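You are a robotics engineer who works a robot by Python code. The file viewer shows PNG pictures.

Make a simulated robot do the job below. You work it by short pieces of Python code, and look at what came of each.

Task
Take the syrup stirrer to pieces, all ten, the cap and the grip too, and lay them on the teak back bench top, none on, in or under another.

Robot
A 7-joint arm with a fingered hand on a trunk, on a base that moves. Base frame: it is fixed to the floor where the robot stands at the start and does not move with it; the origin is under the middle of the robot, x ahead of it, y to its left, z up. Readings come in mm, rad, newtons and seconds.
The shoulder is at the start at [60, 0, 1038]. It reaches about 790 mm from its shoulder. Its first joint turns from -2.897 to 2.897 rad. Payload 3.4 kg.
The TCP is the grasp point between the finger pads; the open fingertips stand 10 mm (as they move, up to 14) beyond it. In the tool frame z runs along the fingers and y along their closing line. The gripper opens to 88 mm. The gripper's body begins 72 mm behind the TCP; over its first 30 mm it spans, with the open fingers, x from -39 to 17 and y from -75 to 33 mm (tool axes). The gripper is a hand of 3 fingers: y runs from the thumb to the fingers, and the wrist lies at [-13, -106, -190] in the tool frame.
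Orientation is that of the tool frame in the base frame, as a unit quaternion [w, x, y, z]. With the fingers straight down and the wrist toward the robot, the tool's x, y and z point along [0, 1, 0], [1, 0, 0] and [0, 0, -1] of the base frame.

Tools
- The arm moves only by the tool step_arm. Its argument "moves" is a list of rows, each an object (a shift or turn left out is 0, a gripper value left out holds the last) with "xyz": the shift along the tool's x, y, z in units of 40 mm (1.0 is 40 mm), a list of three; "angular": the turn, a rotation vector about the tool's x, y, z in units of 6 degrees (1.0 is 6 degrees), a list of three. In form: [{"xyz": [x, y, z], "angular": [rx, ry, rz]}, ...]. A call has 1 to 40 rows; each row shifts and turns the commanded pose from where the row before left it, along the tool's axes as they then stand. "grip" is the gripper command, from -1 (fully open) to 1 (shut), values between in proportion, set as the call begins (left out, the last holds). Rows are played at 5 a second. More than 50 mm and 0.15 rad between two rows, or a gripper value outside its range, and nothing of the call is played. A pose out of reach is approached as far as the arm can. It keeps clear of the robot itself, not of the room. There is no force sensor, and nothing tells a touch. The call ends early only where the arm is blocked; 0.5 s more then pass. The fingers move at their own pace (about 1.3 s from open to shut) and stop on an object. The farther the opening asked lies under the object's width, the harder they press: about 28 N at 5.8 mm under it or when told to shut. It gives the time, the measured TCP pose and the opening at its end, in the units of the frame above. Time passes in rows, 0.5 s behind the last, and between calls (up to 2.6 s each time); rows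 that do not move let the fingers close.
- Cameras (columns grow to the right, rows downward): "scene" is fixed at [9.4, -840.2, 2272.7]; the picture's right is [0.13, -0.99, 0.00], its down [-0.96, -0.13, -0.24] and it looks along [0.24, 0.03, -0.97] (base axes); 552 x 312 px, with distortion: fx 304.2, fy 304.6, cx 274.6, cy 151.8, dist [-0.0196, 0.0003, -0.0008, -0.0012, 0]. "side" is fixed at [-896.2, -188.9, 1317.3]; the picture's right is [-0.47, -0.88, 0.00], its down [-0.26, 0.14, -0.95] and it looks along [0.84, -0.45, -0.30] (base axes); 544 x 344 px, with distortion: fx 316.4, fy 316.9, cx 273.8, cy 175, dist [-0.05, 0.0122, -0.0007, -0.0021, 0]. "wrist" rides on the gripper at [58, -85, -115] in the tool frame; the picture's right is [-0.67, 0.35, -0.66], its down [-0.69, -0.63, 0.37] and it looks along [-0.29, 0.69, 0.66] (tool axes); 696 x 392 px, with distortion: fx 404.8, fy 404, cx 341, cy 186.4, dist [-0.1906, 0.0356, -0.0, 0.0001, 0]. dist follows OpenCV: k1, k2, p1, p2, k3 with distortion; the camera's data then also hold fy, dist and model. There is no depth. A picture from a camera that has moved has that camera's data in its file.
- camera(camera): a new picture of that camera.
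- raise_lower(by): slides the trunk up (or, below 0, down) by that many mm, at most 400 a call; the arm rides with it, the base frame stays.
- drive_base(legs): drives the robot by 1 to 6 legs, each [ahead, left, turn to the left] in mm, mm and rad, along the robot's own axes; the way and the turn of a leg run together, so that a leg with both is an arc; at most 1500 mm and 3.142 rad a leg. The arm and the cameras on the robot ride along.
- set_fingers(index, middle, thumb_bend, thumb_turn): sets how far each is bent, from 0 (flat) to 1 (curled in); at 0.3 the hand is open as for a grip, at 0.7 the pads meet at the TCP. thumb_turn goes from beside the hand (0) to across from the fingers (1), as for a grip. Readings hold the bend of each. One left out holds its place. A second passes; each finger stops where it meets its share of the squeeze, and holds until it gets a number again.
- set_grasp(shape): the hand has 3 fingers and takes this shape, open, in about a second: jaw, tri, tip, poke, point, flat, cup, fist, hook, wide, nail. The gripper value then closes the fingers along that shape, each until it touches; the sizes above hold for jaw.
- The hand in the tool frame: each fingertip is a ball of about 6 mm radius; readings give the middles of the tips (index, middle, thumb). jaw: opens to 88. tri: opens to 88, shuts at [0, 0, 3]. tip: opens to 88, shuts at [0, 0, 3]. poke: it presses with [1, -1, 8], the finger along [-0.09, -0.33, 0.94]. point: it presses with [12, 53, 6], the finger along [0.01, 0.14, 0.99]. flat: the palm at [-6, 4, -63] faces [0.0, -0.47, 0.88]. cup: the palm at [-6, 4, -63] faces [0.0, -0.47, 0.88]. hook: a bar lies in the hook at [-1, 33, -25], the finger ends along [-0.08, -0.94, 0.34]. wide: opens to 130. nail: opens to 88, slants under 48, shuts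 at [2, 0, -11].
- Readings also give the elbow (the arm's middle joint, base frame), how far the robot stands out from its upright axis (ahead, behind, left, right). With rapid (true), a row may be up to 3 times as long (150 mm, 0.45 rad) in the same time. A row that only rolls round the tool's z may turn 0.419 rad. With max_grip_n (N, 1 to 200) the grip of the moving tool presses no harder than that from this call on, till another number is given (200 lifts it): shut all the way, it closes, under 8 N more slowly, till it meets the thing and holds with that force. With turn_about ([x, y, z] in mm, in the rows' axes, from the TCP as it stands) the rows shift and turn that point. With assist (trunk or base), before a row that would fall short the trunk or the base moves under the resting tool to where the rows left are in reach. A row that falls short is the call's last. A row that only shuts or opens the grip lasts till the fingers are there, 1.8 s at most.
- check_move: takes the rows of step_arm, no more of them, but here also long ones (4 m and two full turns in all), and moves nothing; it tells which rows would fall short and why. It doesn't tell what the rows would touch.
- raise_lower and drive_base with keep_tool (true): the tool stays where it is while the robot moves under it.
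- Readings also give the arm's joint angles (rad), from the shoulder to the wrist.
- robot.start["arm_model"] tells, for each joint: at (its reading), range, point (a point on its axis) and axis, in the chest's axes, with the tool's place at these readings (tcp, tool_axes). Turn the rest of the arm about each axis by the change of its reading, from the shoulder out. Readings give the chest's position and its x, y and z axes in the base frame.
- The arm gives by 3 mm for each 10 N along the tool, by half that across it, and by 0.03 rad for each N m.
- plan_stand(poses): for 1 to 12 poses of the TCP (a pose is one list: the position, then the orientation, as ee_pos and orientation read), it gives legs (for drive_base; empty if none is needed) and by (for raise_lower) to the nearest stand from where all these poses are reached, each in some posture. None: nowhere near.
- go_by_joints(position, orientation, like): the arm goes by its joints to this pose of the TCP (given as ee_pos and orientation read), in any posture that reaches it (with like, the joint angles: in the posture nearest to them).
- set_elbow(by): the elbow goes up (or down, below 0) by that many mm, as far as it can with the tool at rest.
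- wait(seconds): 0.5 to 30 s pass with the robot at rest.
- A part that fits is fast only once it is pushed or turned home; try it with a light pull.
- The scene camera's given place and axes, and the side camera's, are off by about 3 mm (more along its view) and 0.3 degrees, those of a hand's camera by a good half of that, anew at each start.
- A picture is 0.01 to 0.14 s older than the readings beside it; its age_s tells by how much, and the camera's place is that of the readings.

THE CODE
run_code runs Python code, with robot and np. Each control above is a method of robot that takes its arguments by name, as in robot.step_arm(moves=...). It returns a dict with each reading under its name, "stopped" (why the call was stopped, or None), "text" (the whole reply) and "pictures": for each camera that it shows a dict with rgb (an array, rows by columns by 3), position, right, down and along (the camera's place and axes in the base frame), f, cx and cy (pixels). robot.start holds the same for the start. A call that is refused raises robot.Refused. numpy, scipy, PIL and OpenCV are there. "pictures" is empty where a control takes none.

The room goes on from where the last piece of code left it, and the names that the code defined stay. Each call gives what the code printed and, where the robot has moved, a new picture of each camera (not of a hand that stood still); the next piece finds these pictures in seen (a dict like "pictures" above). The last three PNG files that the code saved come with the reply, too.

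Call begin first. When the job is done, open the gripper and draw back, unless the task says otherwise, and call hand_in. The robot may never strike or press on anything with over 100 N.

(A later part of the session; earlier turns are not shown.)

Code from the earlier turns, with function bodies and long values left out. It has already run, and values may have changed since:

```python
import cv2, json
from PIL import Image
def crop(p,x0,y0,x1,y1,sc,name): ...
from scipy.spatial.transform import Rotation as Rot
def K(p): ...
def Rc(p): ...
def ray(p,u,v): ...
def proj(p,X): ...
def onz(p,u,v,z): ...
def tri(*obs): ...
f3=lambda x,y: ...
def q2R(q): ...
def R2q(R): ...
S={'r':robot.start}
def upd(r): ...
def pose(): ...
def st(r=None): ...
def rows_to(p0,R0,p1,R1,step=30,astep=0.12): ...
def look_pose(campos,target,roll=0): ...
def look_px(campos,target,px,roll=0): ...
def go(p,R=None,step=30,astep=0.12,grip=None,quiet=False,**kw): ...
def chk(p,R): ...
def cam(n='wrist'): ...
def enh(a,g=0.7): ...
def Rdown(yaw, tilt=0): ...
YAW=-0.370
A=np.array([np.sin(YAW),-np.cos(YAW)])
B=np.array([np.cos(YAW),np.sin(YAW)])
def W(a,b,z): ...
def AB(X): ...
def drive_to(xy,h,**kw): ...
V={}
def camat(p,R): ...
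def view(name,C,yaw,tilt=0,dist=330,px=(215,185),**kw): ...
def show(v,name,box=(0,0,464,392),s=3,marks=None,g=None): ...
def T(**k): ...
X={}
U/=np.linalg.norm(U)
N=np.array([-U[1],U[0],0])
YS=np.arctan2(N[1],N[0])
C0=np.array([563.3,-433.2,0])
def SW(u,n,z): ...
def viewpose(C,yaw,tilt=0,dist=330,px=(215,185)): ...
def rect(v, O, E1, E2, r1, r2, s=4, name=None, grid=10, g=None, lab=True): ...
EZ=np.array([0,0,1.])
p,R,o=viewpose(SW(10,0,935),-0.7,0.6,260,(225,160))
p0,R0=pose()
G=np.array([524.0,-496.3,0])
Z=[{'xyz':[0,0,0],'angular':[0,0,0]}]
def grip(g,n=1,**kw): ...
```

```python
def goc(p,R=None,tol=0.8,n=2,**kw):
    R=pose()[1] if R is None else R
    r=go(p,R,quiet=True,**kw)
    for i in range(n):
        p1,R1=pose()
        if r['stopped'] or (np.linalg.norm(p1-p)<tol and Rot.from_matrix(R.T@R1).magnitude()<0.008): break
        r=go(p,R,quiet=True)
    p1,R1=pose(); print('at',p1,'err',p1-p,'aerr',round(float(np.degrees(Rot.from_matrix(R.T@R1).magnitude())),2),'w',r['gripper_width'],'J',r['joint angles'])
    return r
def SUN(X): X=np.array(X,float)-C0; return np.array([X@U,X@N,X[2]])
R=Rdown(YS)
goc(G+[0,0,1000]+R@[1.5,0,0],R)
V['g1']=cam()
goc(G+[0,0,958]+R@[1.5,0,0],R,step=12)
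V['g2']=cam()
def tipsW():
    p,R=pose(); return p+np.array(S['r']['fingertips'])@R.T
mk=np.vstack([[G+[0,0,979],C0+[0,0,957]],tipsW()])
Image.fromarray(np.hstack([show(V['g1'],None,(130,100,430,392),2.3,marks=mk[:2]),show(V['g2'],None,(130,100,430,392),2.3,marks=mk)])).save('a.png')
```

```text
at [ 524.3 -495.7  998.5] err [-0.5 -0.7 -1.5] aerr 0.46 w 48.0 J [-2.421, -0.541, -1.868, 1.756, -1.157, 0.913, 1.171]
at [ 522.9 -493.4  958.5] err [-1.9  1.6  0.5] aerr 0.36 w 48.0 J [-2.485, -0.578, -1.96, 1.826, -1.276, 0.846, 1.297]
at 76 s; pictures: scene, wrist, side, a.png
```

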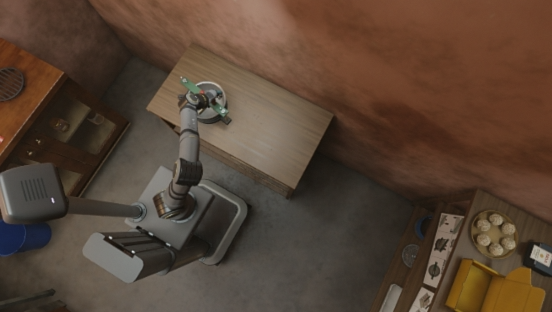

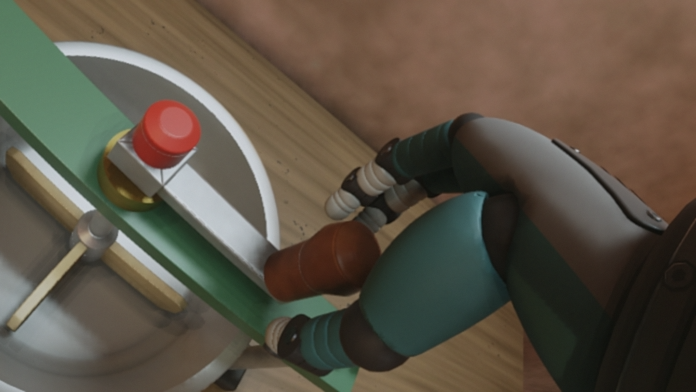

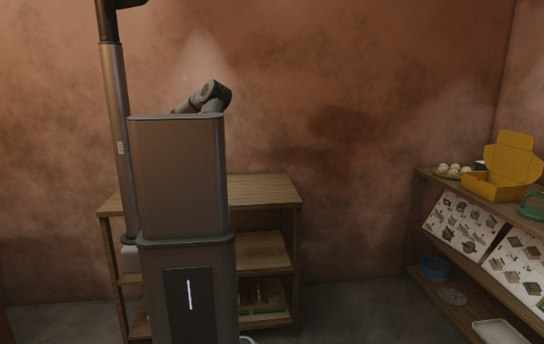

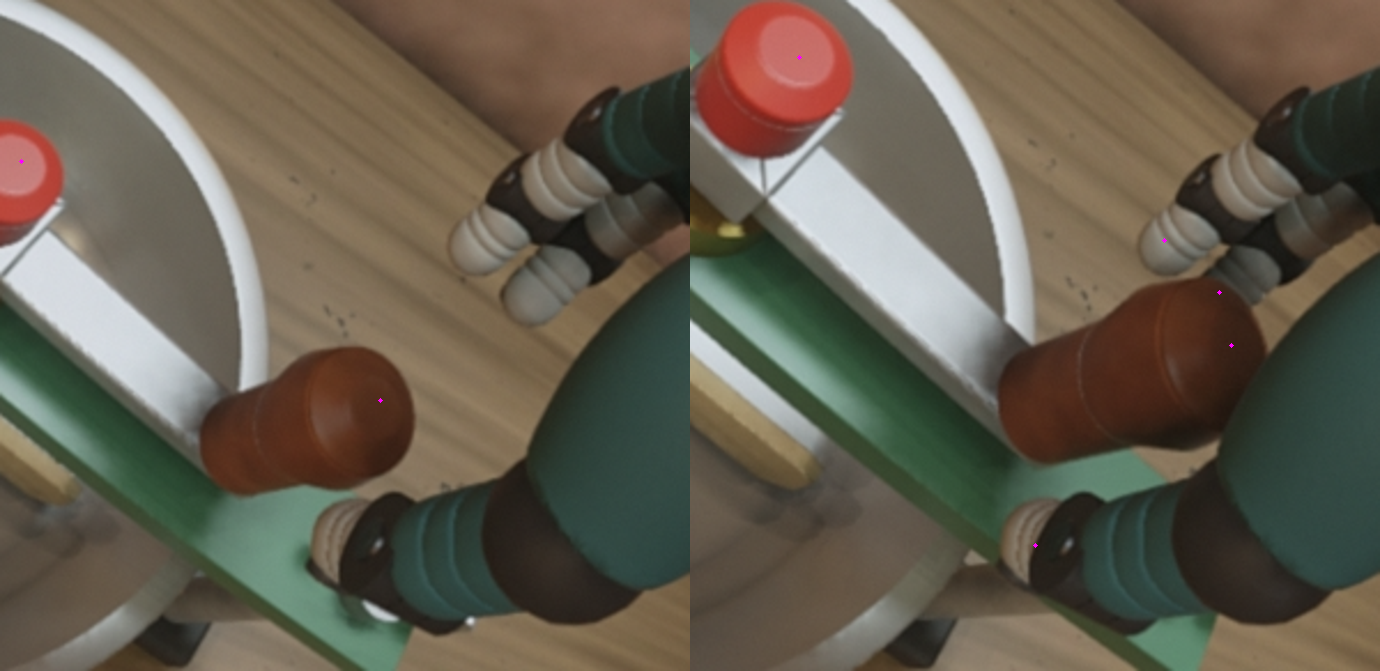

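```python
def mv(d,n=1,rot=0,extra=0,**kw):
    # shift d (world mm) in n rows, turn rot (rad, about world z, ccw from above)
    p0,R0=pose(); rows=rows_to(p0,R0,p0+np.array(d,float),Rot.from_rotvec([0,0,rot]).as_matrix()@R0,step=max(np.linalg.norm(d)/n*1.0001,1e-6),astep=max(abs(rot)/n*1.0001,1e-6))
    r=upd(robot.step_arm(moves=rows+Z*extra,**kw)); p1,R1=pose()
    print('d',np.array(d,float),'got',p1-p0,'pos',p1,'w',r['gripper_width'],r['stopped'] or ''); return r
tgt=G+[0,0,958]+R@[1.5,0,0]
mv([0,0,0]); mv([1,-0.8,0]); mv([0,0,0]); mv([1,-0.8,0]);mv([0,0,0]); print(pose()[0]-tgt)
```

```text
d [0. 0. 0.] got [ 0.   0.  -0.1] pos [ 522.9 -493.4  958.4] w 48.0 
d [ 1.  -0.8  0. ] got [ 0.  -0.1  0.1] pos [ 522.9 -493.5  958.5] w 48.0 
d [0. 0. 0.] got [0. 0. 0.] pos [ 522.9 -493.5  958.5] w 48.0 
d [ 1.  -0.8  0. ] got [ 2.8 -2.  -0.3] pos [ 525.7 -495.5  958.2] w 48.0 
d [0. 0. 0.] got [0.2 0.  0. ] pos [ 525.9 -495.5  958.2] w 48.0 
[ 1.1 -0.5  0.2]
at 78 s; pictures: scene, wrist, side
```

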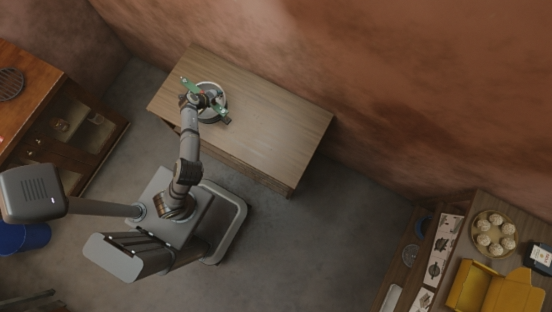

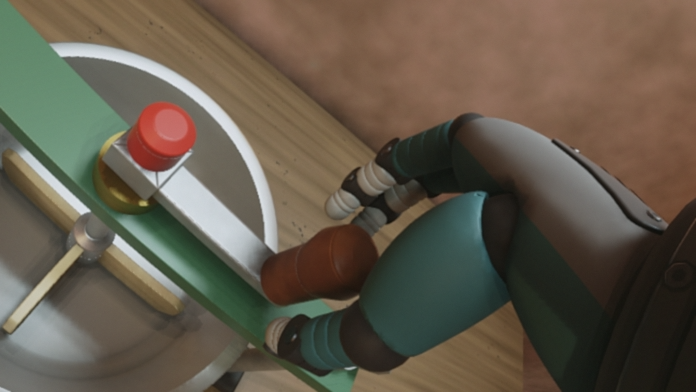

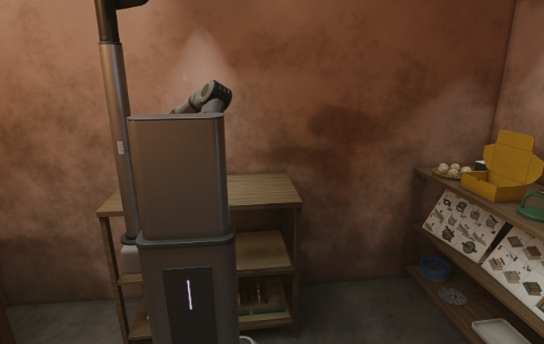

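```python
CMD={}
def sync(): CMD['p'],CMD['R']=pose()
sync(); CMD['p']=CMD['p']-[0.5,-0.3,0]
def path(way,step=30,astep=0.12,extra=0,learn=0.25,quiet=False,**kw):
    rows=[];p0,R0=CMD['p'],CMD['R']
    for p,R in way:
        p=np.array(p,float); R=R0 if R is None else R
        rows+=rows_to(p0,R0,p,R,step,astep); p0,R0=p,R
    rows+=Z*extra
    for i in range(0,len(rows),40):
        r=upd(robot.step_arm(moves=rows[i:i+40],**kw))
        if r['stopped'] or 'short' in r['text']: print('STOPPED',r['stopped'],r['text'][:400]); sync(); return r
    p1,R1=pose(); e=p1-p0; rv=Rot.from_matrix(R1@R0.T).as_rotvec()
    CMD['p']=p0+learn*e; CMD['R']=Rot.from_rotvec(learn*rv).as_matrix()@R0
    if not quiet: print('at',p1,'err',e,'aerr',np.round(np.degrees(rv),1),'w',r['gripper_width'],'J',np.round(r['joint angles'],2).tolist())
    return r
def go(p,R=None,**kw): return path([(p,R)],**kw)
def mv(d,step=30,**kw):
    kw.setdefault('learn',0); return go(CMD['p']+np.array(d,float),step=step,**kw)
def chk(p,R):
    return robot.check_move(moves=rows_to(CMD['p'],CMD['R'],np.array(p,float),R,40,0.14)[:40])['text']
def pair(*names,box=(60,60,460,392),s=1.75,f='a.png',g=None):
    Image.fromarray(np.hstack([show(V[n],None,box,s,g=g) for n in names])).save(f)
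grip(1,3,max_grip_n=15); V['a']=cam()
mv([0,0,6],step=2); grip(1); V['b']=cam(); pair('a','b')
```

```text
grip 1 w 14.5 tips [[6.0, 10.8, 3.2], [-9.1, 7.7, 2.4], [0.4, -16.6, 1.7]] bend [0.65, 0.69, 0.6, 1.0] pos [525.8, -495.6, 958.2] None
at [ 526.3 -496.5  962.3] err [ 0.9 -1.3 -1.9] aerr [0. 0. 0.] w 13.7 J [-2.48, -0.58, -1.95, 1.81, -1.26, 0.86, 1.27]
grip 1 w 13.7 tips [[6.0, 10.8, 3.2], [-9.8, 7.8, 2.6], [0.4, -16.6, 1.7]] bend [0.65, 0.69, 0.6, 1.0] pos [525.5, -496.1, 962.5] None
at 82 s; pictures: scene, wrist, side, a.png
```

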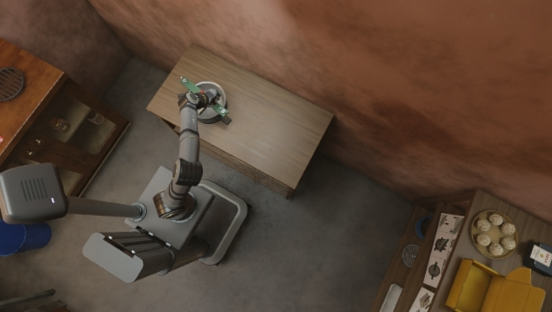

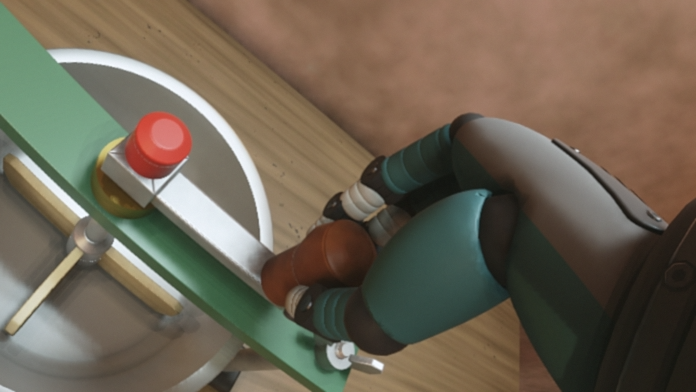

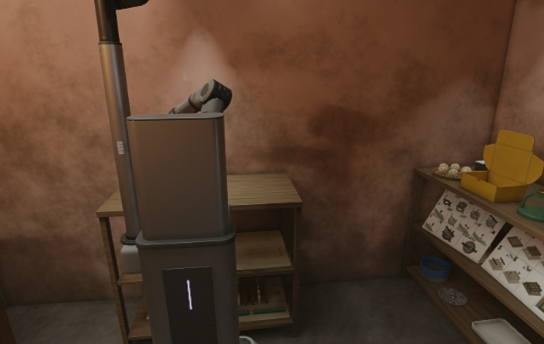

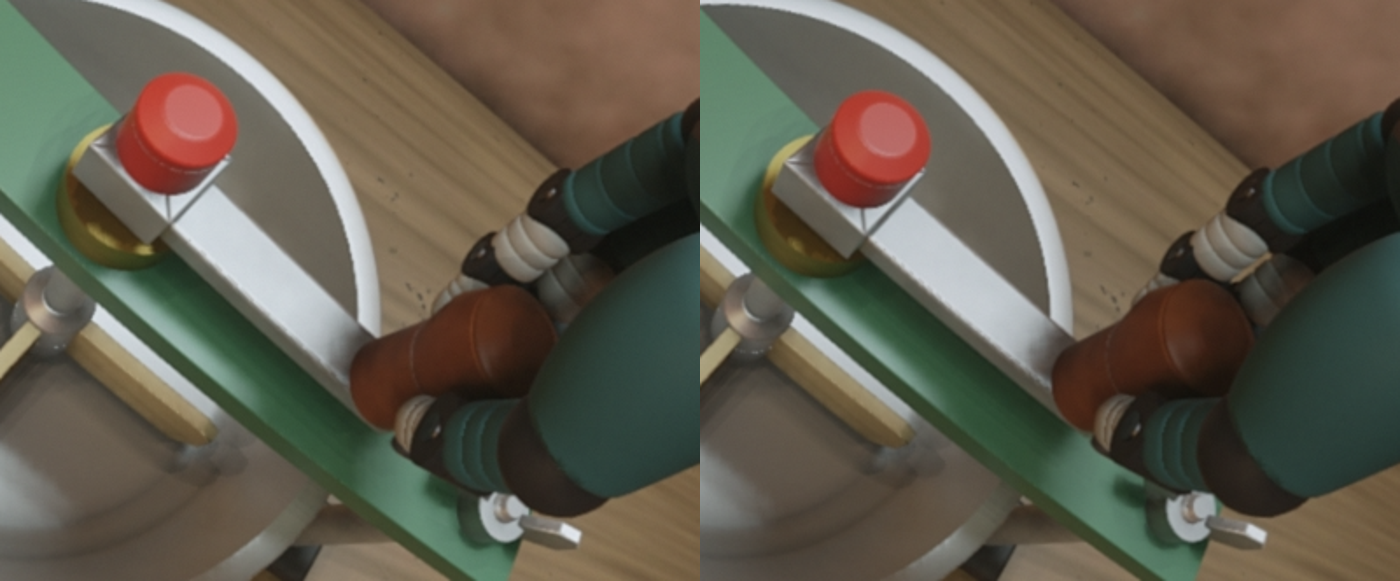

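```python
mv([0,0,10],step=2.5); V['c']=cam(); pair('b','c'); print(S['r']['fingertips'])
```

```text
at [ 526.6 -493.6  971.8] err [ 1.2  1.6 -2.4] aerr [0.1 0.1 0.2] w 12.1 J [-2.47, -0.57, -1.93, 1.8, -1.24, 0.87, 1.25]
[[4.8, 12.0, 3.7], [-9.1, 7.1, 2.7], [0.2, -15.8, 1.5]]
at 83 s; pictures: scene, wrist, side, a.png
```

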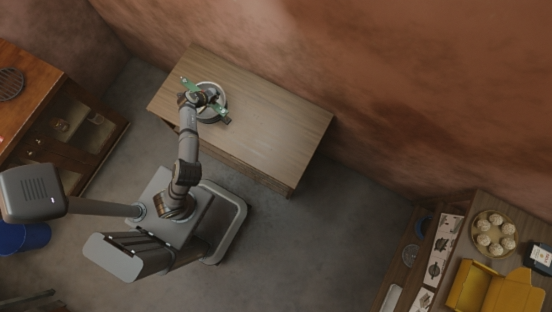

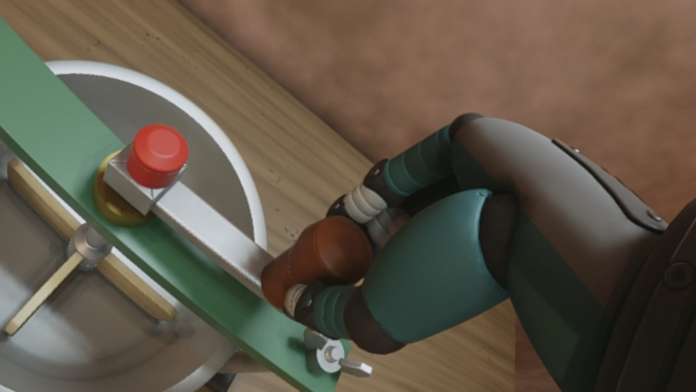

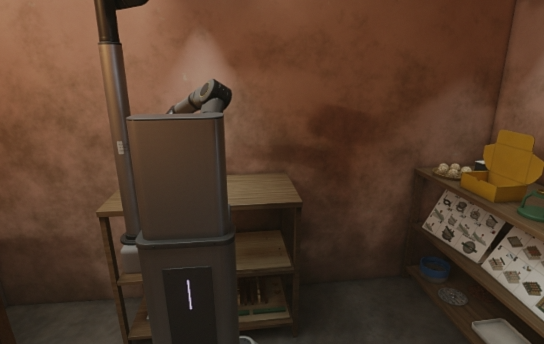

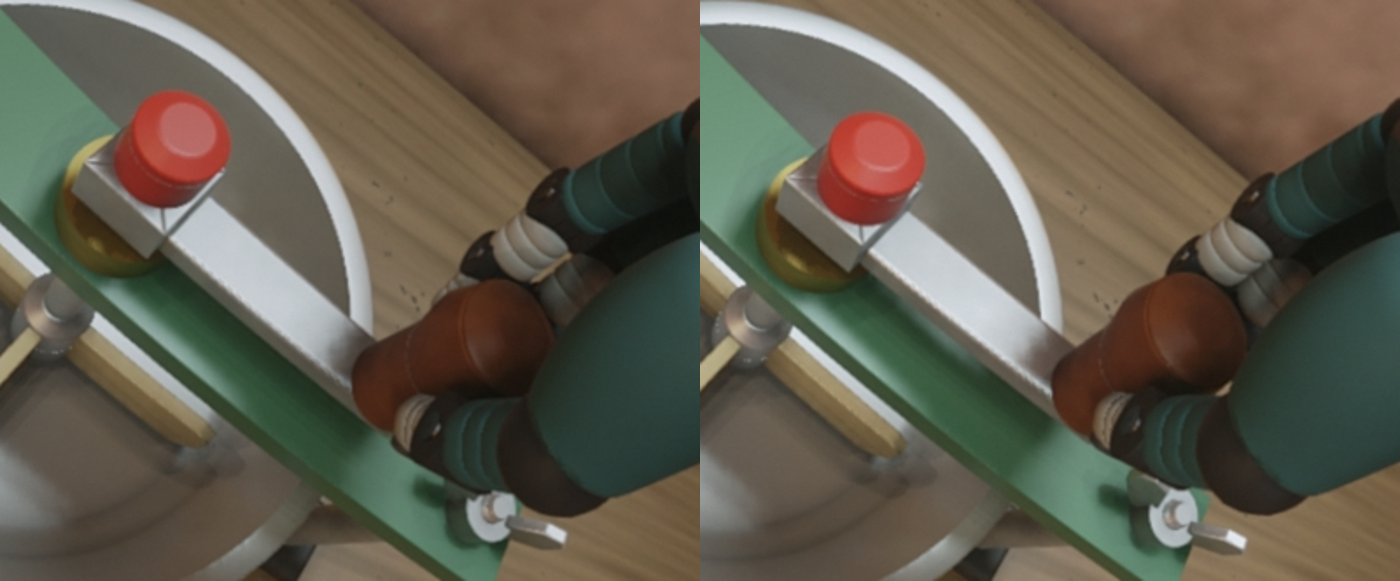

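```python
mk=np.array([C0+[0,0,957],G+[0,0,979],X['studR'],X['blade'],X['wingRR'],SW(0,-17.5,912),SW(60,-17.5,912),SW(120,-17.5,912),SW(-60,-17.5,912)])
Image.fromarray(np.hstack([show(V[n],None,(0,60,400,392),1.75,marks=mk) for n in ('a','c')])).save('a.png')
```

```text
at 83 s; pictures: a.png
```

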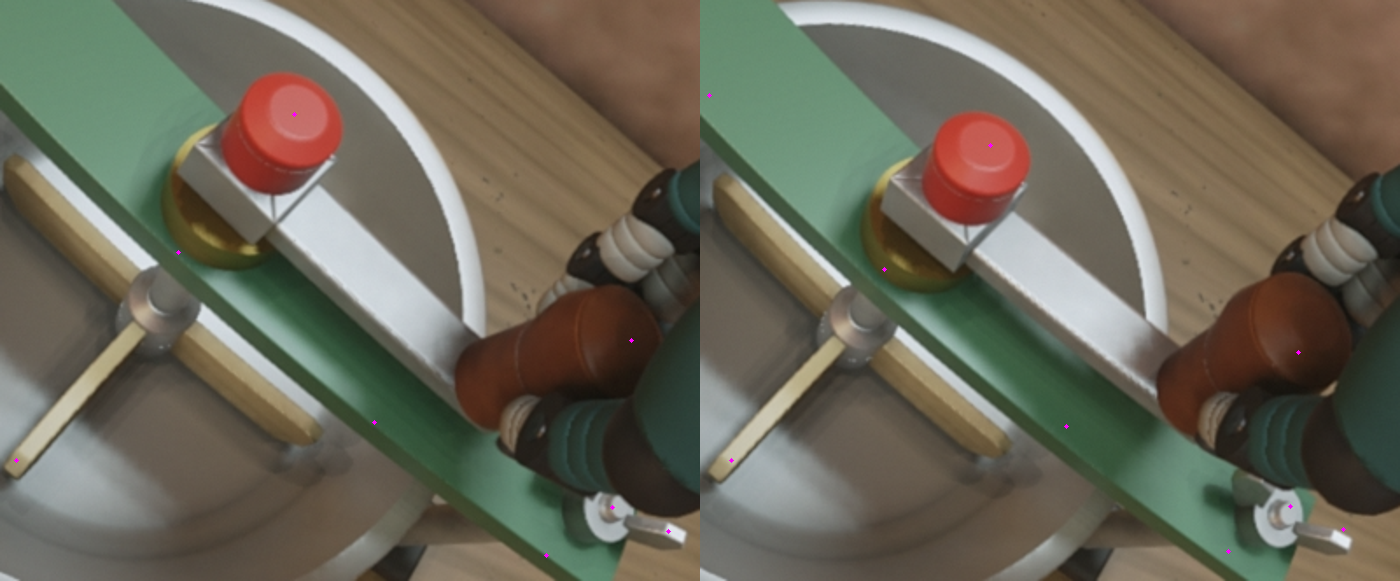

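```python
upd(robot.wait(seconds=0.5)); st(); V['d']=cam()
Image.fromarray(np.hstack([show(V[n],None,(80,90,400,392),2.3,marks=mk,g=0.8) for n in ('a','d')])).save('a.png')
```

```text
t 84.0 pos [526.6, -493.9, 972.2] q [0.0, 0.874, 0.485, -0.003] w 12.7 J [-2.468, -0.569, -1.927, 1.794, -1.236, 0.873, 1.246] base [-15.4, -395.0, -0.377] trunk [-511.0, 79.0] stopped None
at 84 s; pictures: scene, wrist, side, a.png
```

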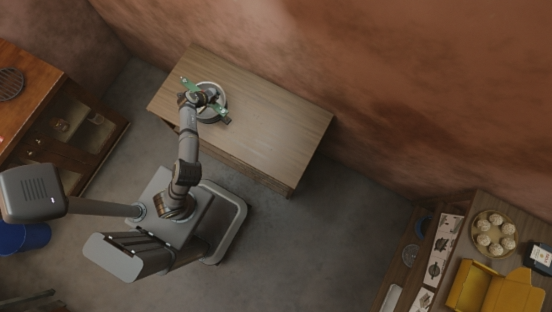

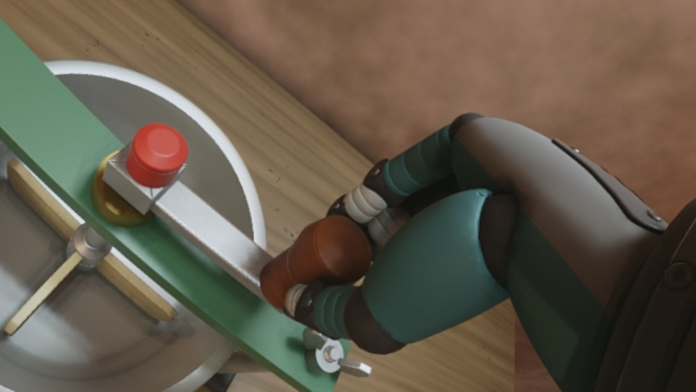

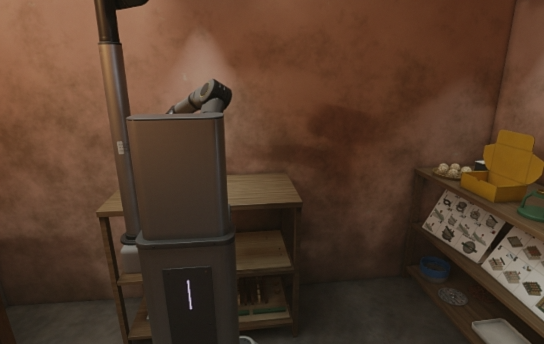

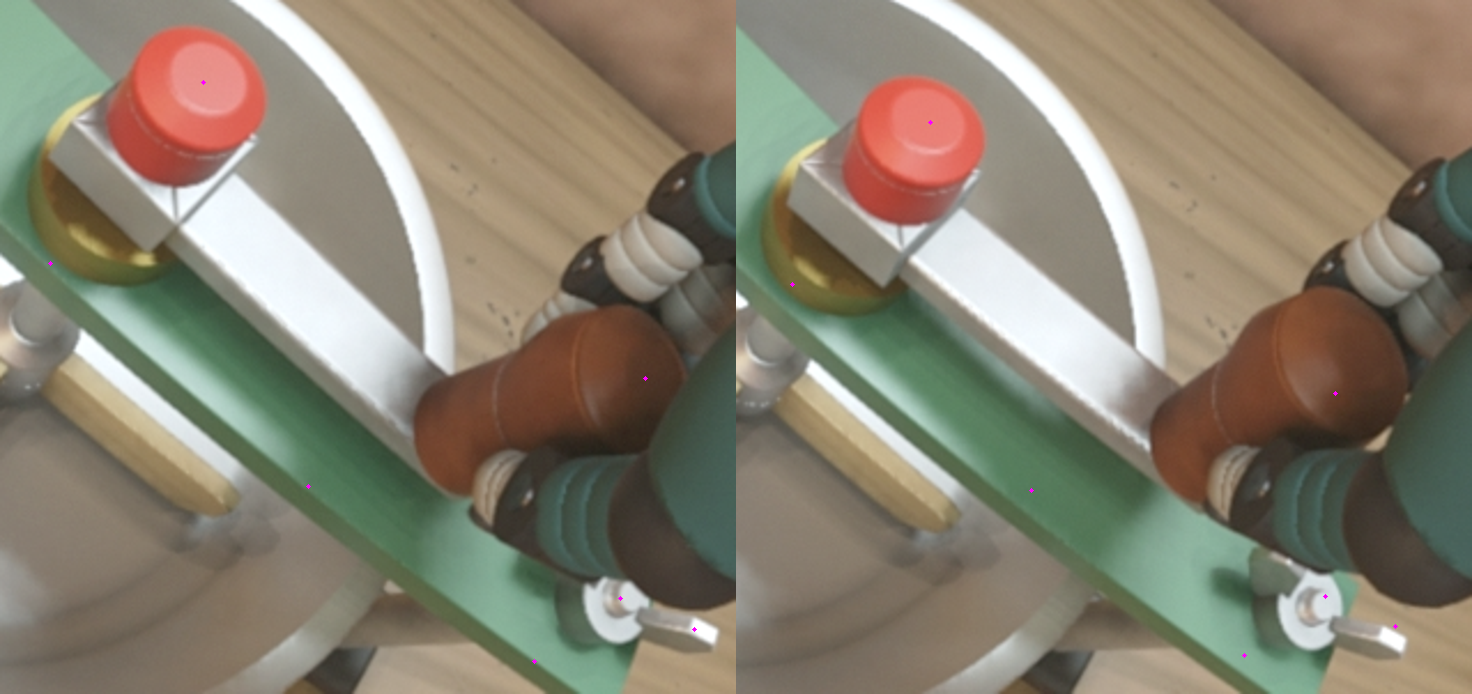

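```python
def rest(): upd(robot.wait(seconds=0.5)); return cam()
mv([0,0,3]-U*1,step=1.5); V['a2']=rest(); print(pose()[0]-CMD['p'],S['r']['fingertips'])
Image.fromarray(np.hstack([show(V[n],None,(80,90,400,392),2.3,marks=mk,g=0.8) for n in ('d','a2')])).save('a.png')
```

```text
at [ 527.1 -494.7  974.6] err [ 1.2 -0.3 -2.6] aerr [-0.  -0.  -0.1] w 11.1 J [-2.47, -0.57, -1.92, 1.79, -1.23, 0.88, 1.24]
[ 1.1 -0.4 -2.5] [[4.9, 11.7, 4.0], [-9.9, 6.2, 3.3], [0.2, -15.8, 1.5]]
at 85 s; pictures: scene, wrist, side, a.png
```

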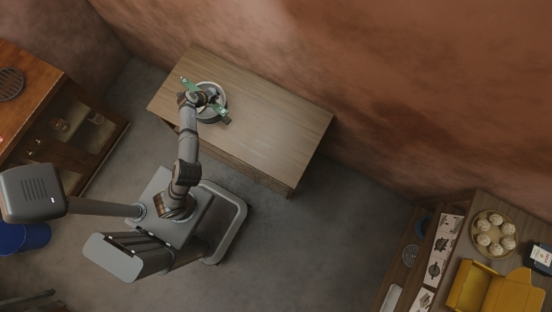

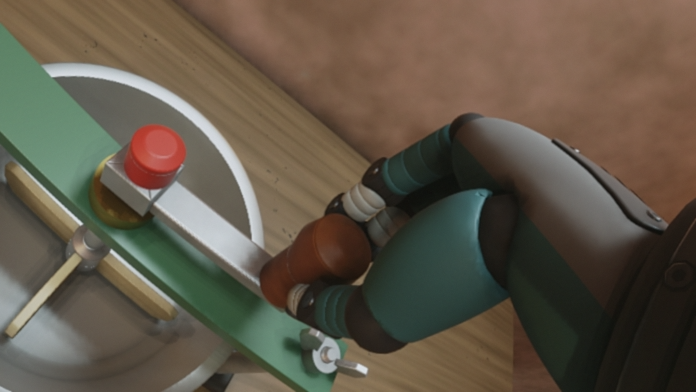

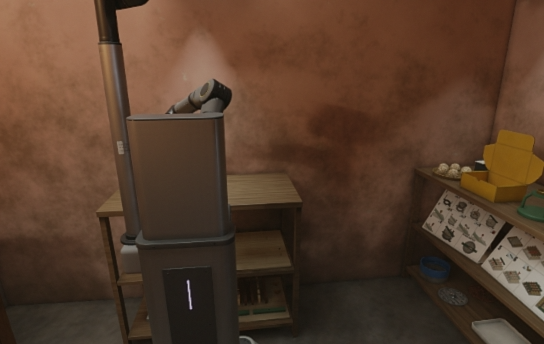

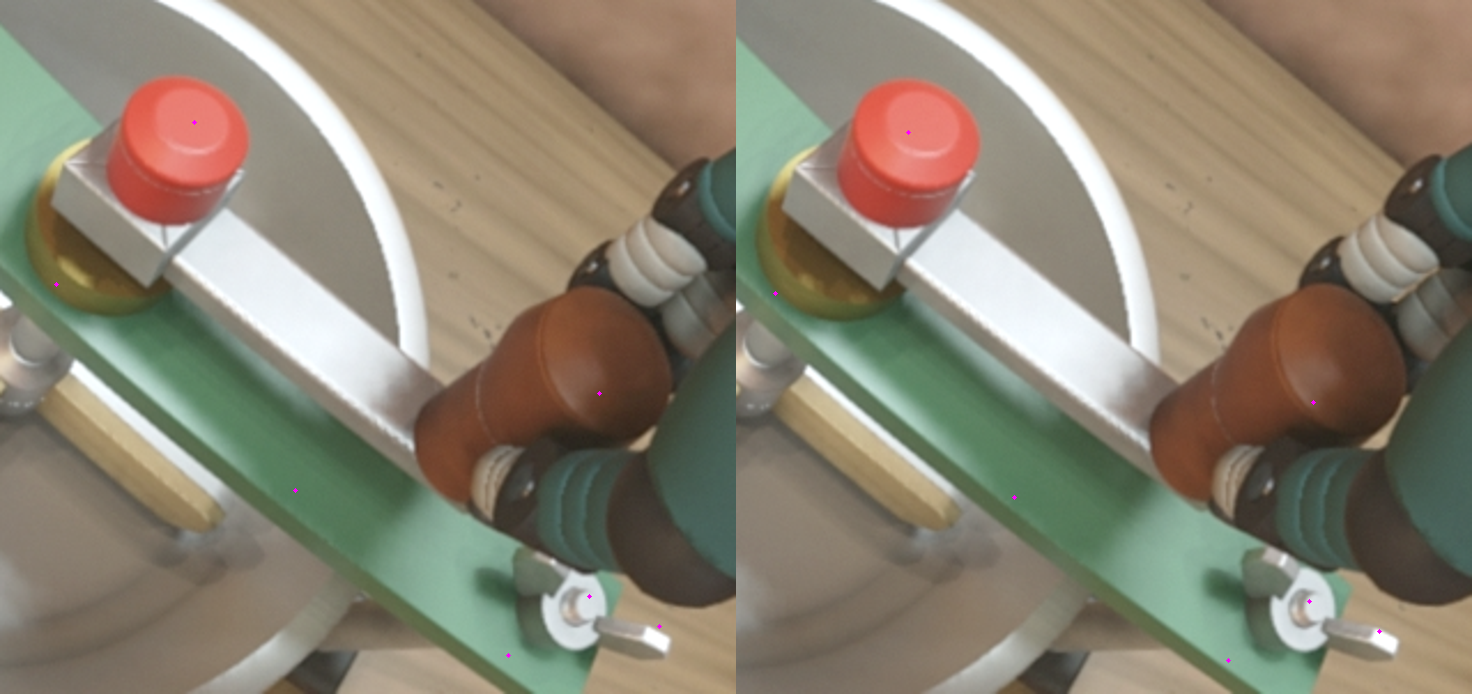

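```python
mv([0,0,5],step=1.7); V['a3']=rest(); print(pose()[0]-CMD['p'],S['r']['fingertips'])
Image.fromarray(np.hstack([show(V[n],None,(0,60,400,392),1.8,marks=mk,g=0.8) for n in ('a2','a3')])).save('a.png')
```

```text
at [ 527.4 -495.1  980.8] err [ 1.5 -0.7 -1.4] aerr [-0.  -0.  -0.1] w 11.0 J [-2.46, -0.56, -1.91, 1.78, -1.22, 0.89, 1.23]
[ 1.6 -0.7 -1.2] [[4.9, 11.7, 4.0], [-9.9, 6.2, 3.3], [0.2, -15.8, 1.5]]
at 87 s; pictures: scene, wrist, side, a.png
```

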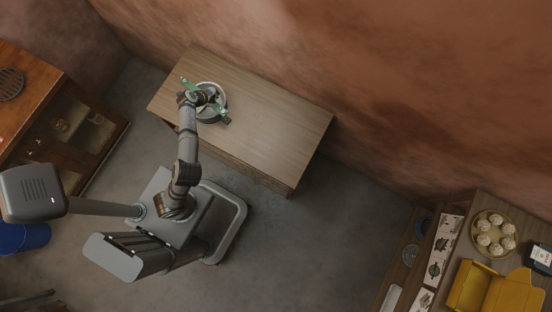

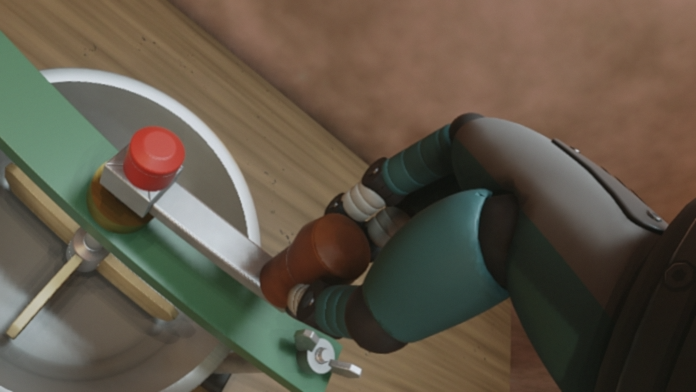

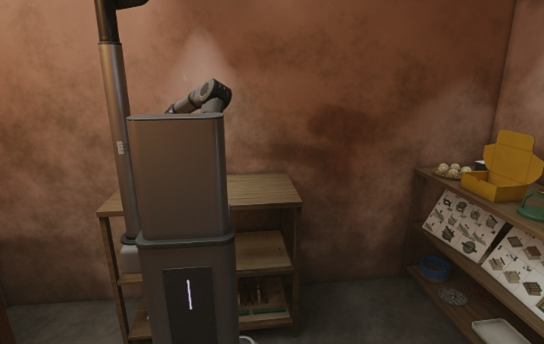

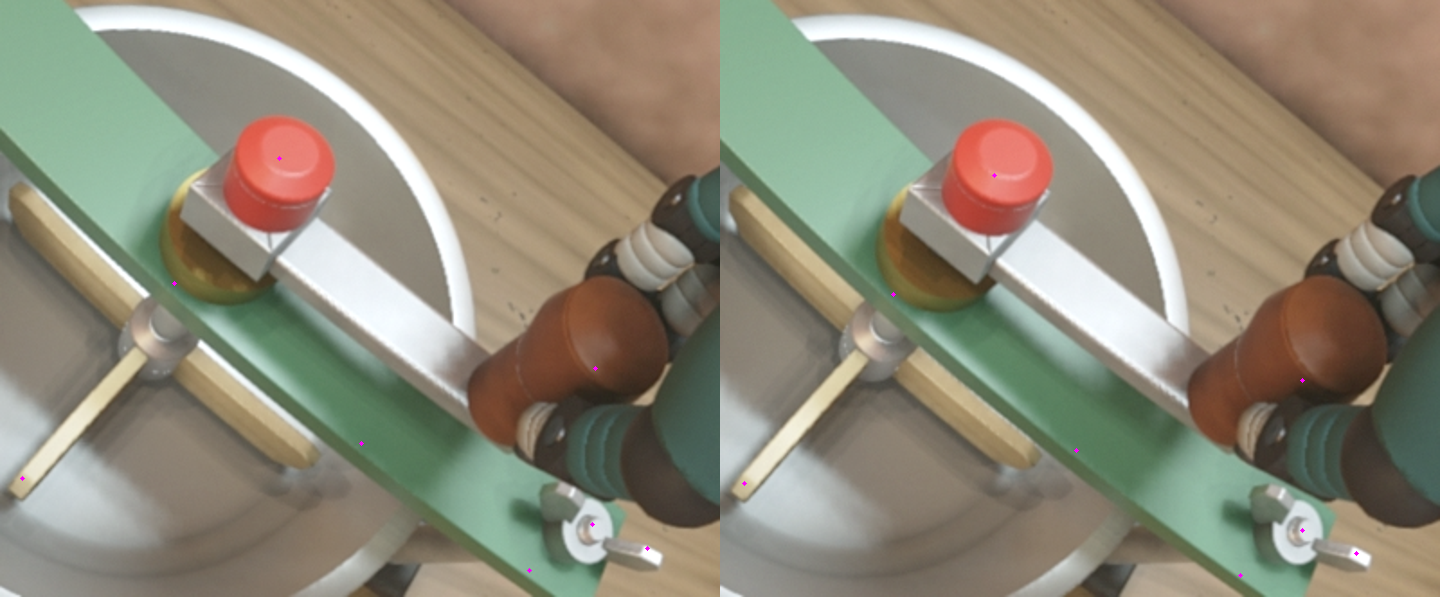

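```python
go(G+[0,0,958]+R@[1.5,0,0],R,step=2.5,learn=0); V['a4']=rest()
grip(-0.1,2); V['a5']=rest()
Image.fromarray(np.hstack([show(V[n],None,(0,60,400,392),1.8,marks=mk,g=0.8) for n in ('a4','a5')])).save('a.png')
```

```text
at [ 525.  -497.6  958.7] err [ 0.2 -2.6  0.7] aerr [ 0.1 -0.2 -0.2] w 13.8 J [-2.48, -0.58, -1.96, 1.83, -1.28, 0.84, 1.3]
grip -0.1 w 48.2 tips [[5.2, 29.3, 3.6], [-9.1, 29.7, 3.3], [0.1, -30.9, 3.0]] bend [0.48, 0.48, 0.48, 1.0] pos [524.5, -496.7, 957.7] None
at 92 s; pictures: scene, wrist, side, a.png
```

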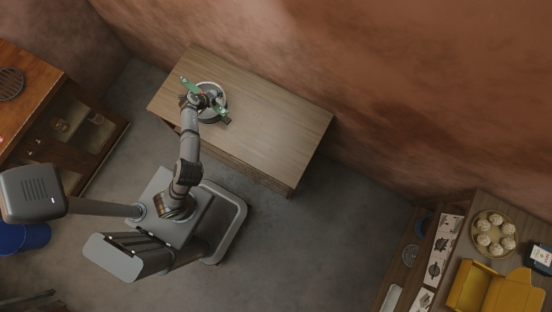

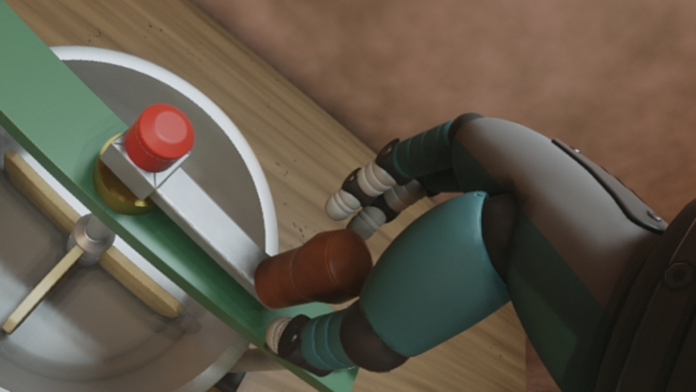

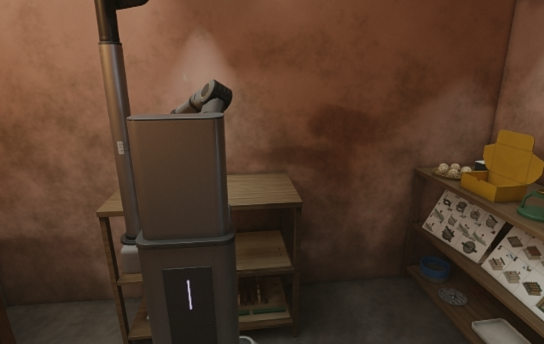

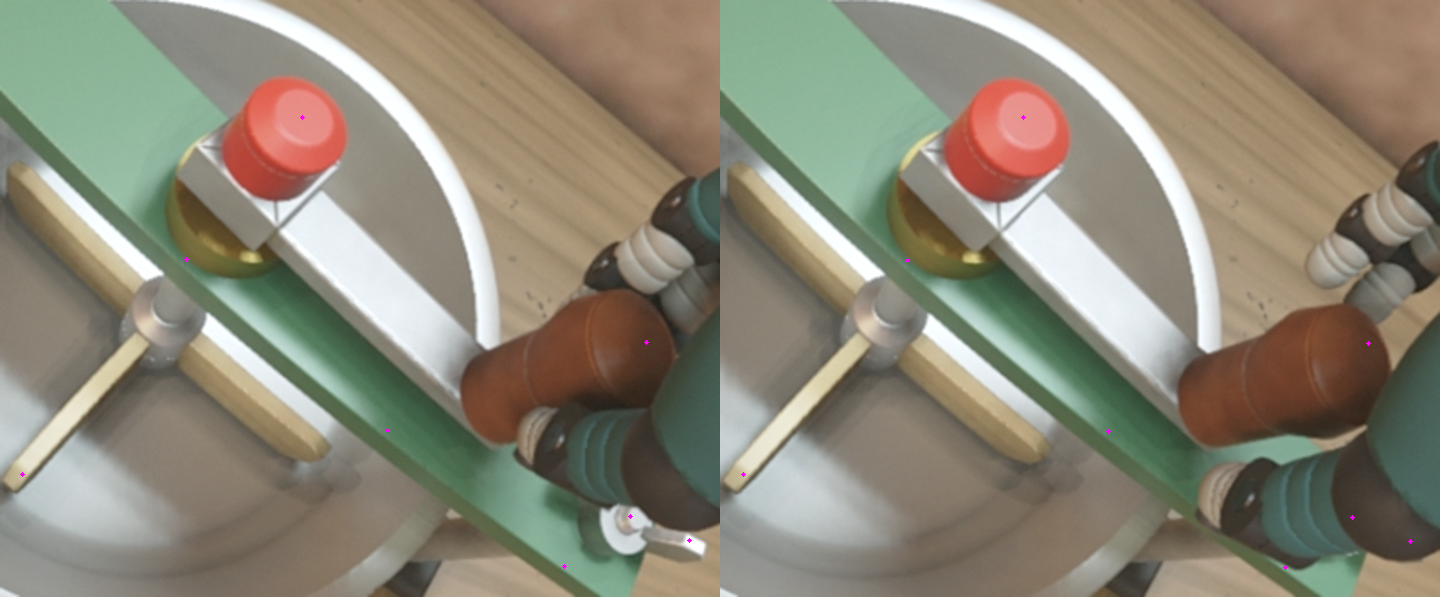

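```python
AM=robot.start['arm_model']; q_at=np.array(AM['at']); QR=np.array(AM['range']); PT=np.array(AM['point']); AX=np.array(AM['axis']); AX/=np.linalg.norm(AX,axis=1)[:,None]
def fk(q,full=False):
    Rr=np.eye(3); t=np.zeros(3); pts=[]
    for i in range(7):
        pts.append(Rr@PT[i]+t)
        Ri=Rot.from_rotvec(AX[i]*(q[i]-q_at[i])).as_matrix()
        t=t+Rr@(PT[i]-Ri@PT[i]); Rr=Rr@Ri
    p=Rr@np.array(AM['tcp'])+t; Rt=Rr@np.array(AM['tool_axes']).T
    c=np.array(S['r']['chest position']); M=np.array(S['r']['chest axes']).T
    if full: return c+M@p,M@Rt,c+np.array(pts)@M.T
    return c+M@p,M@Rt
print(fk(S['r']['joint angles'],True),pose())
from scipy.optimize import least_squares
def ik(p,R,q0,w=3):
    def f(q):
        a,b=fk(q); return np.r_[a-p,200*Rot.from_matrix(R.T@b).as_rotvec(),w*(q-q0)]
    s=least_squares(f,np.clip(q0,QR[:,0]+.06,QR[:,1]-.06),bounds=(QR[:,0]+.05,QR[:,1]-.05)); return s.x,np.linalg.norm(s.fun[:6])
for dy in (-1.5,-1,-.5,0,.5,1,1.5,2):
    q,e=ik(G+[0,0,960],Rdown(YS+dy),np.array([0,0.3,0,1.6,0,0.5,0]))
    print(dy,np.round(q,2).tolist(),round(e,1),chk(G+[0,0,960],Rdown(YS+dy)).split('\n')[0][:100])
```

```text
(array([ 525.9, -496.2,  958.2]), array([[ 0.5,  0.8,  0. ],
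       [ 0.8, -0.5,  0. ],
       [ 0. , -0. , -1. ]]), array([[  39.9, -417.3,  885.6],
       [  40. , -417.2, 1039.1],
       [  61.7, -454.3, 1104.4],
       [ 145.1, -533.9, 1249.6],
       [ 247.8, -517. , 1234.7],
       [ 428.8, -451.5, 1147.9],
       [ 464.7, -473.6, 1092. ]])) (array([ 524.5, -496.7,  957.7]), array([[ 0.5,  0.8,  0. ],
       [ 0.8, -0.5,  0. ],
       [ 0. ,  0. , -1. ]]))
-1.5 [-0.67, 0.86, -0.49, 1.0, -0.22, 1.61, 1.99] 0.2 would fall short: row 9, 10, 11 (row 9: joint 1, 6 at its end (1 is at the shoulder); short by 1.0 m
-1 [-0.74, 0.62, -0.44, 1.39, -0.43, 1.2, 1.72] 0.1 every row is in reach
-0.5 [-0.63, 0.41, -0.3, 1.67, -0.61, 0.84, 1.42] 0.2 every row is in reach
0 [-0.46, 0.28, -0.2, 1.83, -0.48, 0.49, 0.84] 0.2 every row is in reach
0.5 [0.02, 0.28, 0.2, 1.84, 0.12, 0.39, -0.26] 0.1 every row is in reach
1 [0.37, 0.42, 0.51, 1.7, 0.4, 0.63, -1.04] 0.2 every row is in reach
1.5 [0.42, 0.63, 0.6, 1.43, 0.33, 0.99, -1.43] 0.1 every row is in reach
2 [0.31, 0.86, 0.59, 1.05, 0.21, 1.41, -1.73] 0.2 every row is in reach
at 92 s; pictures: scene, wrist, side
```

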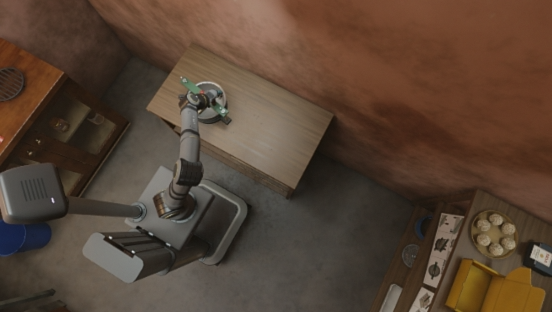

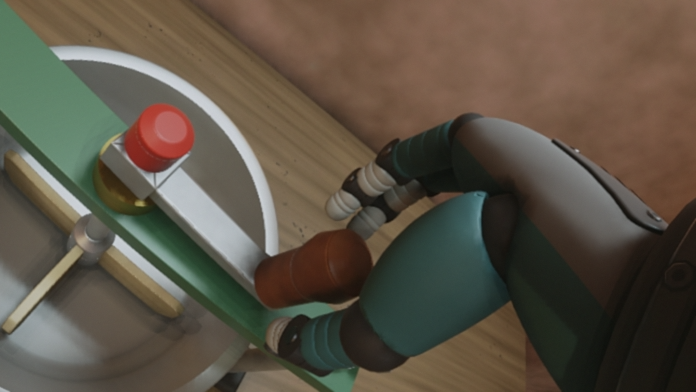

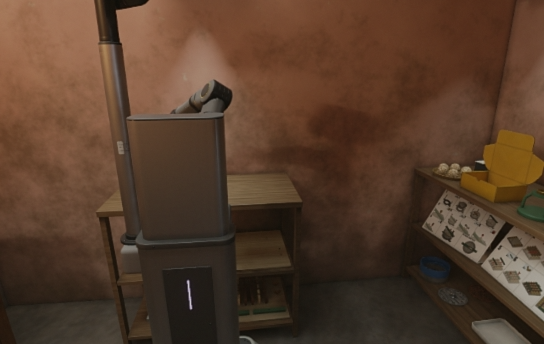

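```python
mv([0,0,60],step=15); go(W(400,30,1130),Rdown(YAW))
def posture(p,R,q0=(0,0.3,0,1.6,0,0.5,0)):
    q,e=ik(np.array(p,float),R,np.array(q0,float)); print(np.round(q,2).tolist(),e)
    r=upd(robot.go_by_joints(position=list(map(float,p)),orientation=R2q(R),like=q.tolist())); st(); CMD['p'],CMD['R']=np.array(p,float),R
posture(W(400,30,1130),Rdown(YAW))
view('t1',G+[0,0,960],YS+0.5,0,200,(250,230)); view('t2',G+[0,0,960],YS-0.6,0,200,(250,230))
pair('t1','t2',box=(50,50,450,392))
```

```text
at [ 524.9 -494.1 1018. ] err [0.1 0.9 0. ] aerr [ 0.2 -0.1  0. ] w 48.5 J [-2.4, -0.53, -1.82, 1.73, -1.13, 0.95, 1.14]
at [ 402.  -483.2 1129.9] err [ 0.7 -0.4 -0.1] aerr [ 0.5 -0.1 -0.2] w 48.5 J [-1.55, -0.66, -0.85, 1.92, -0.93, 1.21, 0.82]
[-0.03, -0.33, 0.15, 1.93, -0.08, 0.9, 0.21] 0.04582200221846608
t 97.9 pos [400.6, -482.3, 1130.7] q [0.001, 0.825, 0.565, 0.0] w 48.5 J [-0.056, -0.325, 0.131, 1.925, -0.091, 0.904, 0.222] base [-15.4, -395.0, -0.377] trunk [-511.0, 79.0] stopped None
at [ 503.1 -512.6 1009.1] err [ 1.   0.1 -0.7] aerr [-0.1  0.1 -0. ] w 48.5 J [-0.07, 0.15, 0.03, 1.83, 0.24, 0.54, -0.39]
at [ 498.7 -484.8 1009.4] err [-0.7 -0.6 -0.4] aerr [-0.1 -0.2  0.3] w 48.5 J [-0.56, 0.28, -0.14, 1.67, -0.66, 1.05, 1.5]
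at 102 s; pictures: scene, wrist, side, a.png
```

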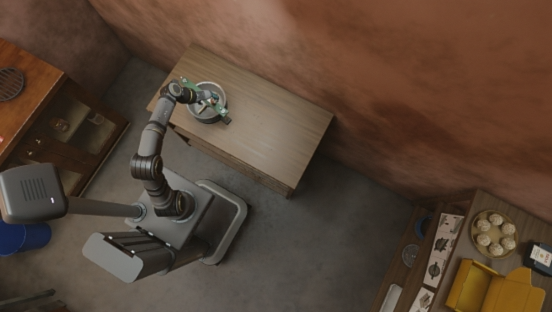

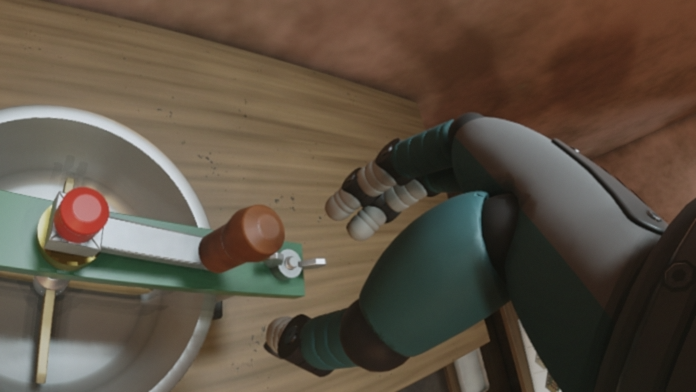

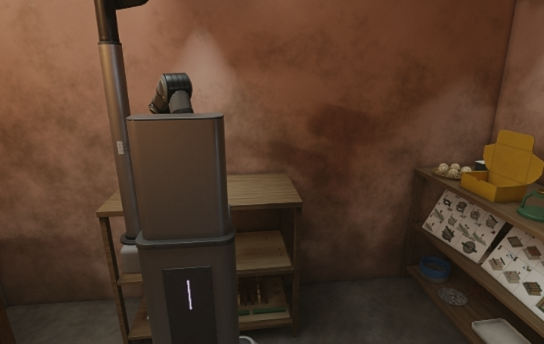

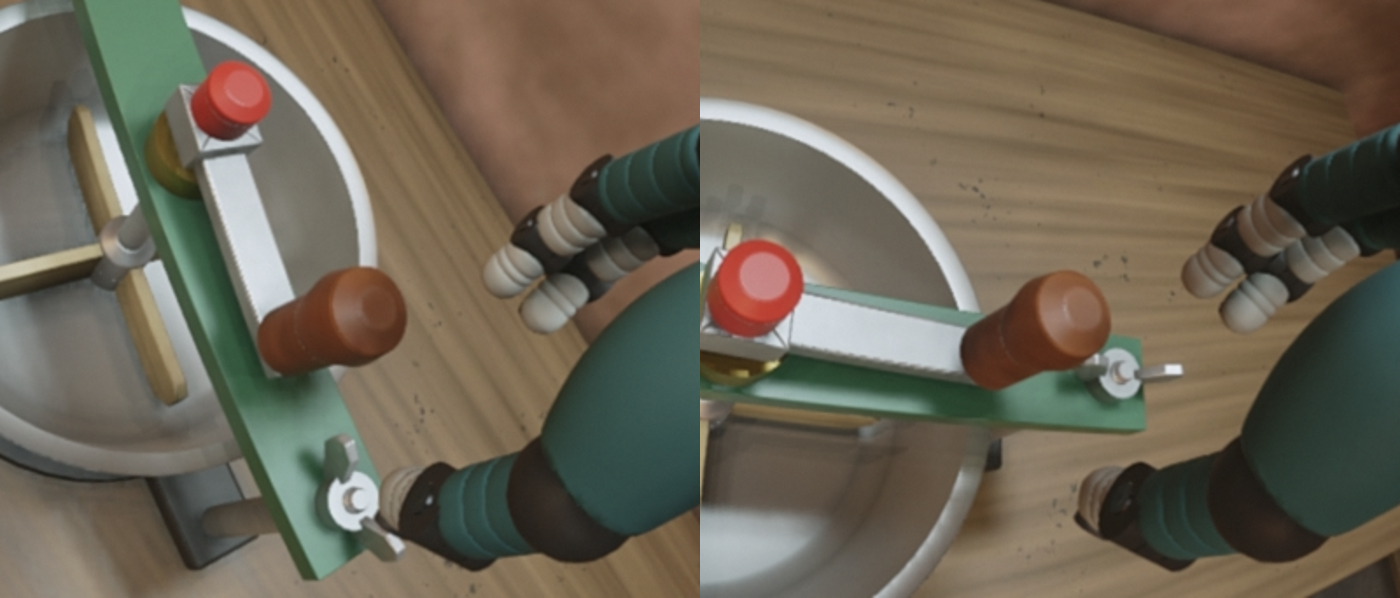

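```python
def pp(x,y,box=(50,50,450,392),s=1.75):
    w=int((box[2]-box[0])*s); x=x%w
    return (x+.5)/s-.5+box[0],(y+.5)/s-.5+box[1]
def T2(n1,xy1,n2,xy2,**k):
    Xx,e=tri((V[n1],*pp(*xy1,**k)),(V[n2],*pp(*xy2,**k))); print(Xx,'sun',SUN(Xx),'ab',AB(Xx),e); return Xx
g=T2('t1',(381,309),'t2',(1081,313)); T2('t1',(243,87),'t2',(1466-700+700-700+700,275) if False else (766,275)); T2('t1',(359,496),'t2',(1127,371))
G=np.r_[g[:2],0]
def atobj(c,R,ox=-1.0,oy=0): return np.array(c,float)-R@[ox,oy,0]
def turn(c,y0,y1,dz=0,astep=0.1,ox=-1.0,oy=0,**kw):
    n=max(1,int(np.ceil(abs(y1-y0)/astep)))
    way=[]
    for i in range(1,n+1):
        Rr=Rdown(y0+(y1-y0)*i/n); way.append((atobj(np.array(c)+[0,0,dz*i/n],Rr,ox,oy),Rr))
    return path(way,astep=0.149,step=45,**kw)
R=Rdown(YS-0.6); go(atobj(G+[0,0,1005],R),R); go(atobj(G+[0,0,966],R),R,step=10)
grip(1,3,max_grip_n=8); V['a']=cam()
turn(G+[0,0,966],YS-0.6,YS+1.0,dz=1,learn=0); V['b']=rest(); print(S['r']['fingertips']); pair('a','b',box=(50,50,450,392))
```

```text
[ 520.7 -496.4  976.8] sun [ 76.1  -2.6 976.8] ab [369.5 146.2 976.8] [2.2, 2.2]
[ 560.7 -432.7  960. ] sun [  1.   -2.5 960. ] ab [295.7 160.5 960. ] [0.9, 0.9]
[ 495.9 -536.3  929. ] sun [123.2  -2.4 929. ] ab [415.7 137.5 929. ] [1.0, 1.0]
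at [ 522.1 -496.1 1005.6] err [ 0.4 -0.1  0.6] aerr [-0.1  0.1  0.2] w 48.5 J [-0.52, 0.37, -0.14, 1.55, -0.63, 1.04, 1.45]
at [ 522.8 -496.7  964.9] err [ 1.1 -0.7 -1.1] aerr [-0.2  0.1  0.3] w 48.5 J [-0.53, 0.42, -0.16, 1.62, -0.67, 0.95, 1.53]
grip 1 w 18.9 tips [[5.1, 13.6, 3.5], [-8.9, 13.2, 2.4], [0.4, -19.8, 1.5]] bend [0.62, 0.64, 0.59, 1.0] pos [522.8, -496.8, 965.0] None
at [ 520.5 -493.9  967.7] err [0.2 1.6 0.7] aerr [ 0.1  0.1 -0.1] w 8.4 J [0.48, 0.42, 0.64, 1.7, 0.31, 0.64, -0.97]
[[5.3, 5.0, 3.4], [-9.1, 5.9, 2.9], [-0.1, -8.6, 1.7]]
at 111 s; pictures: scene, wrist, side, a.png
```

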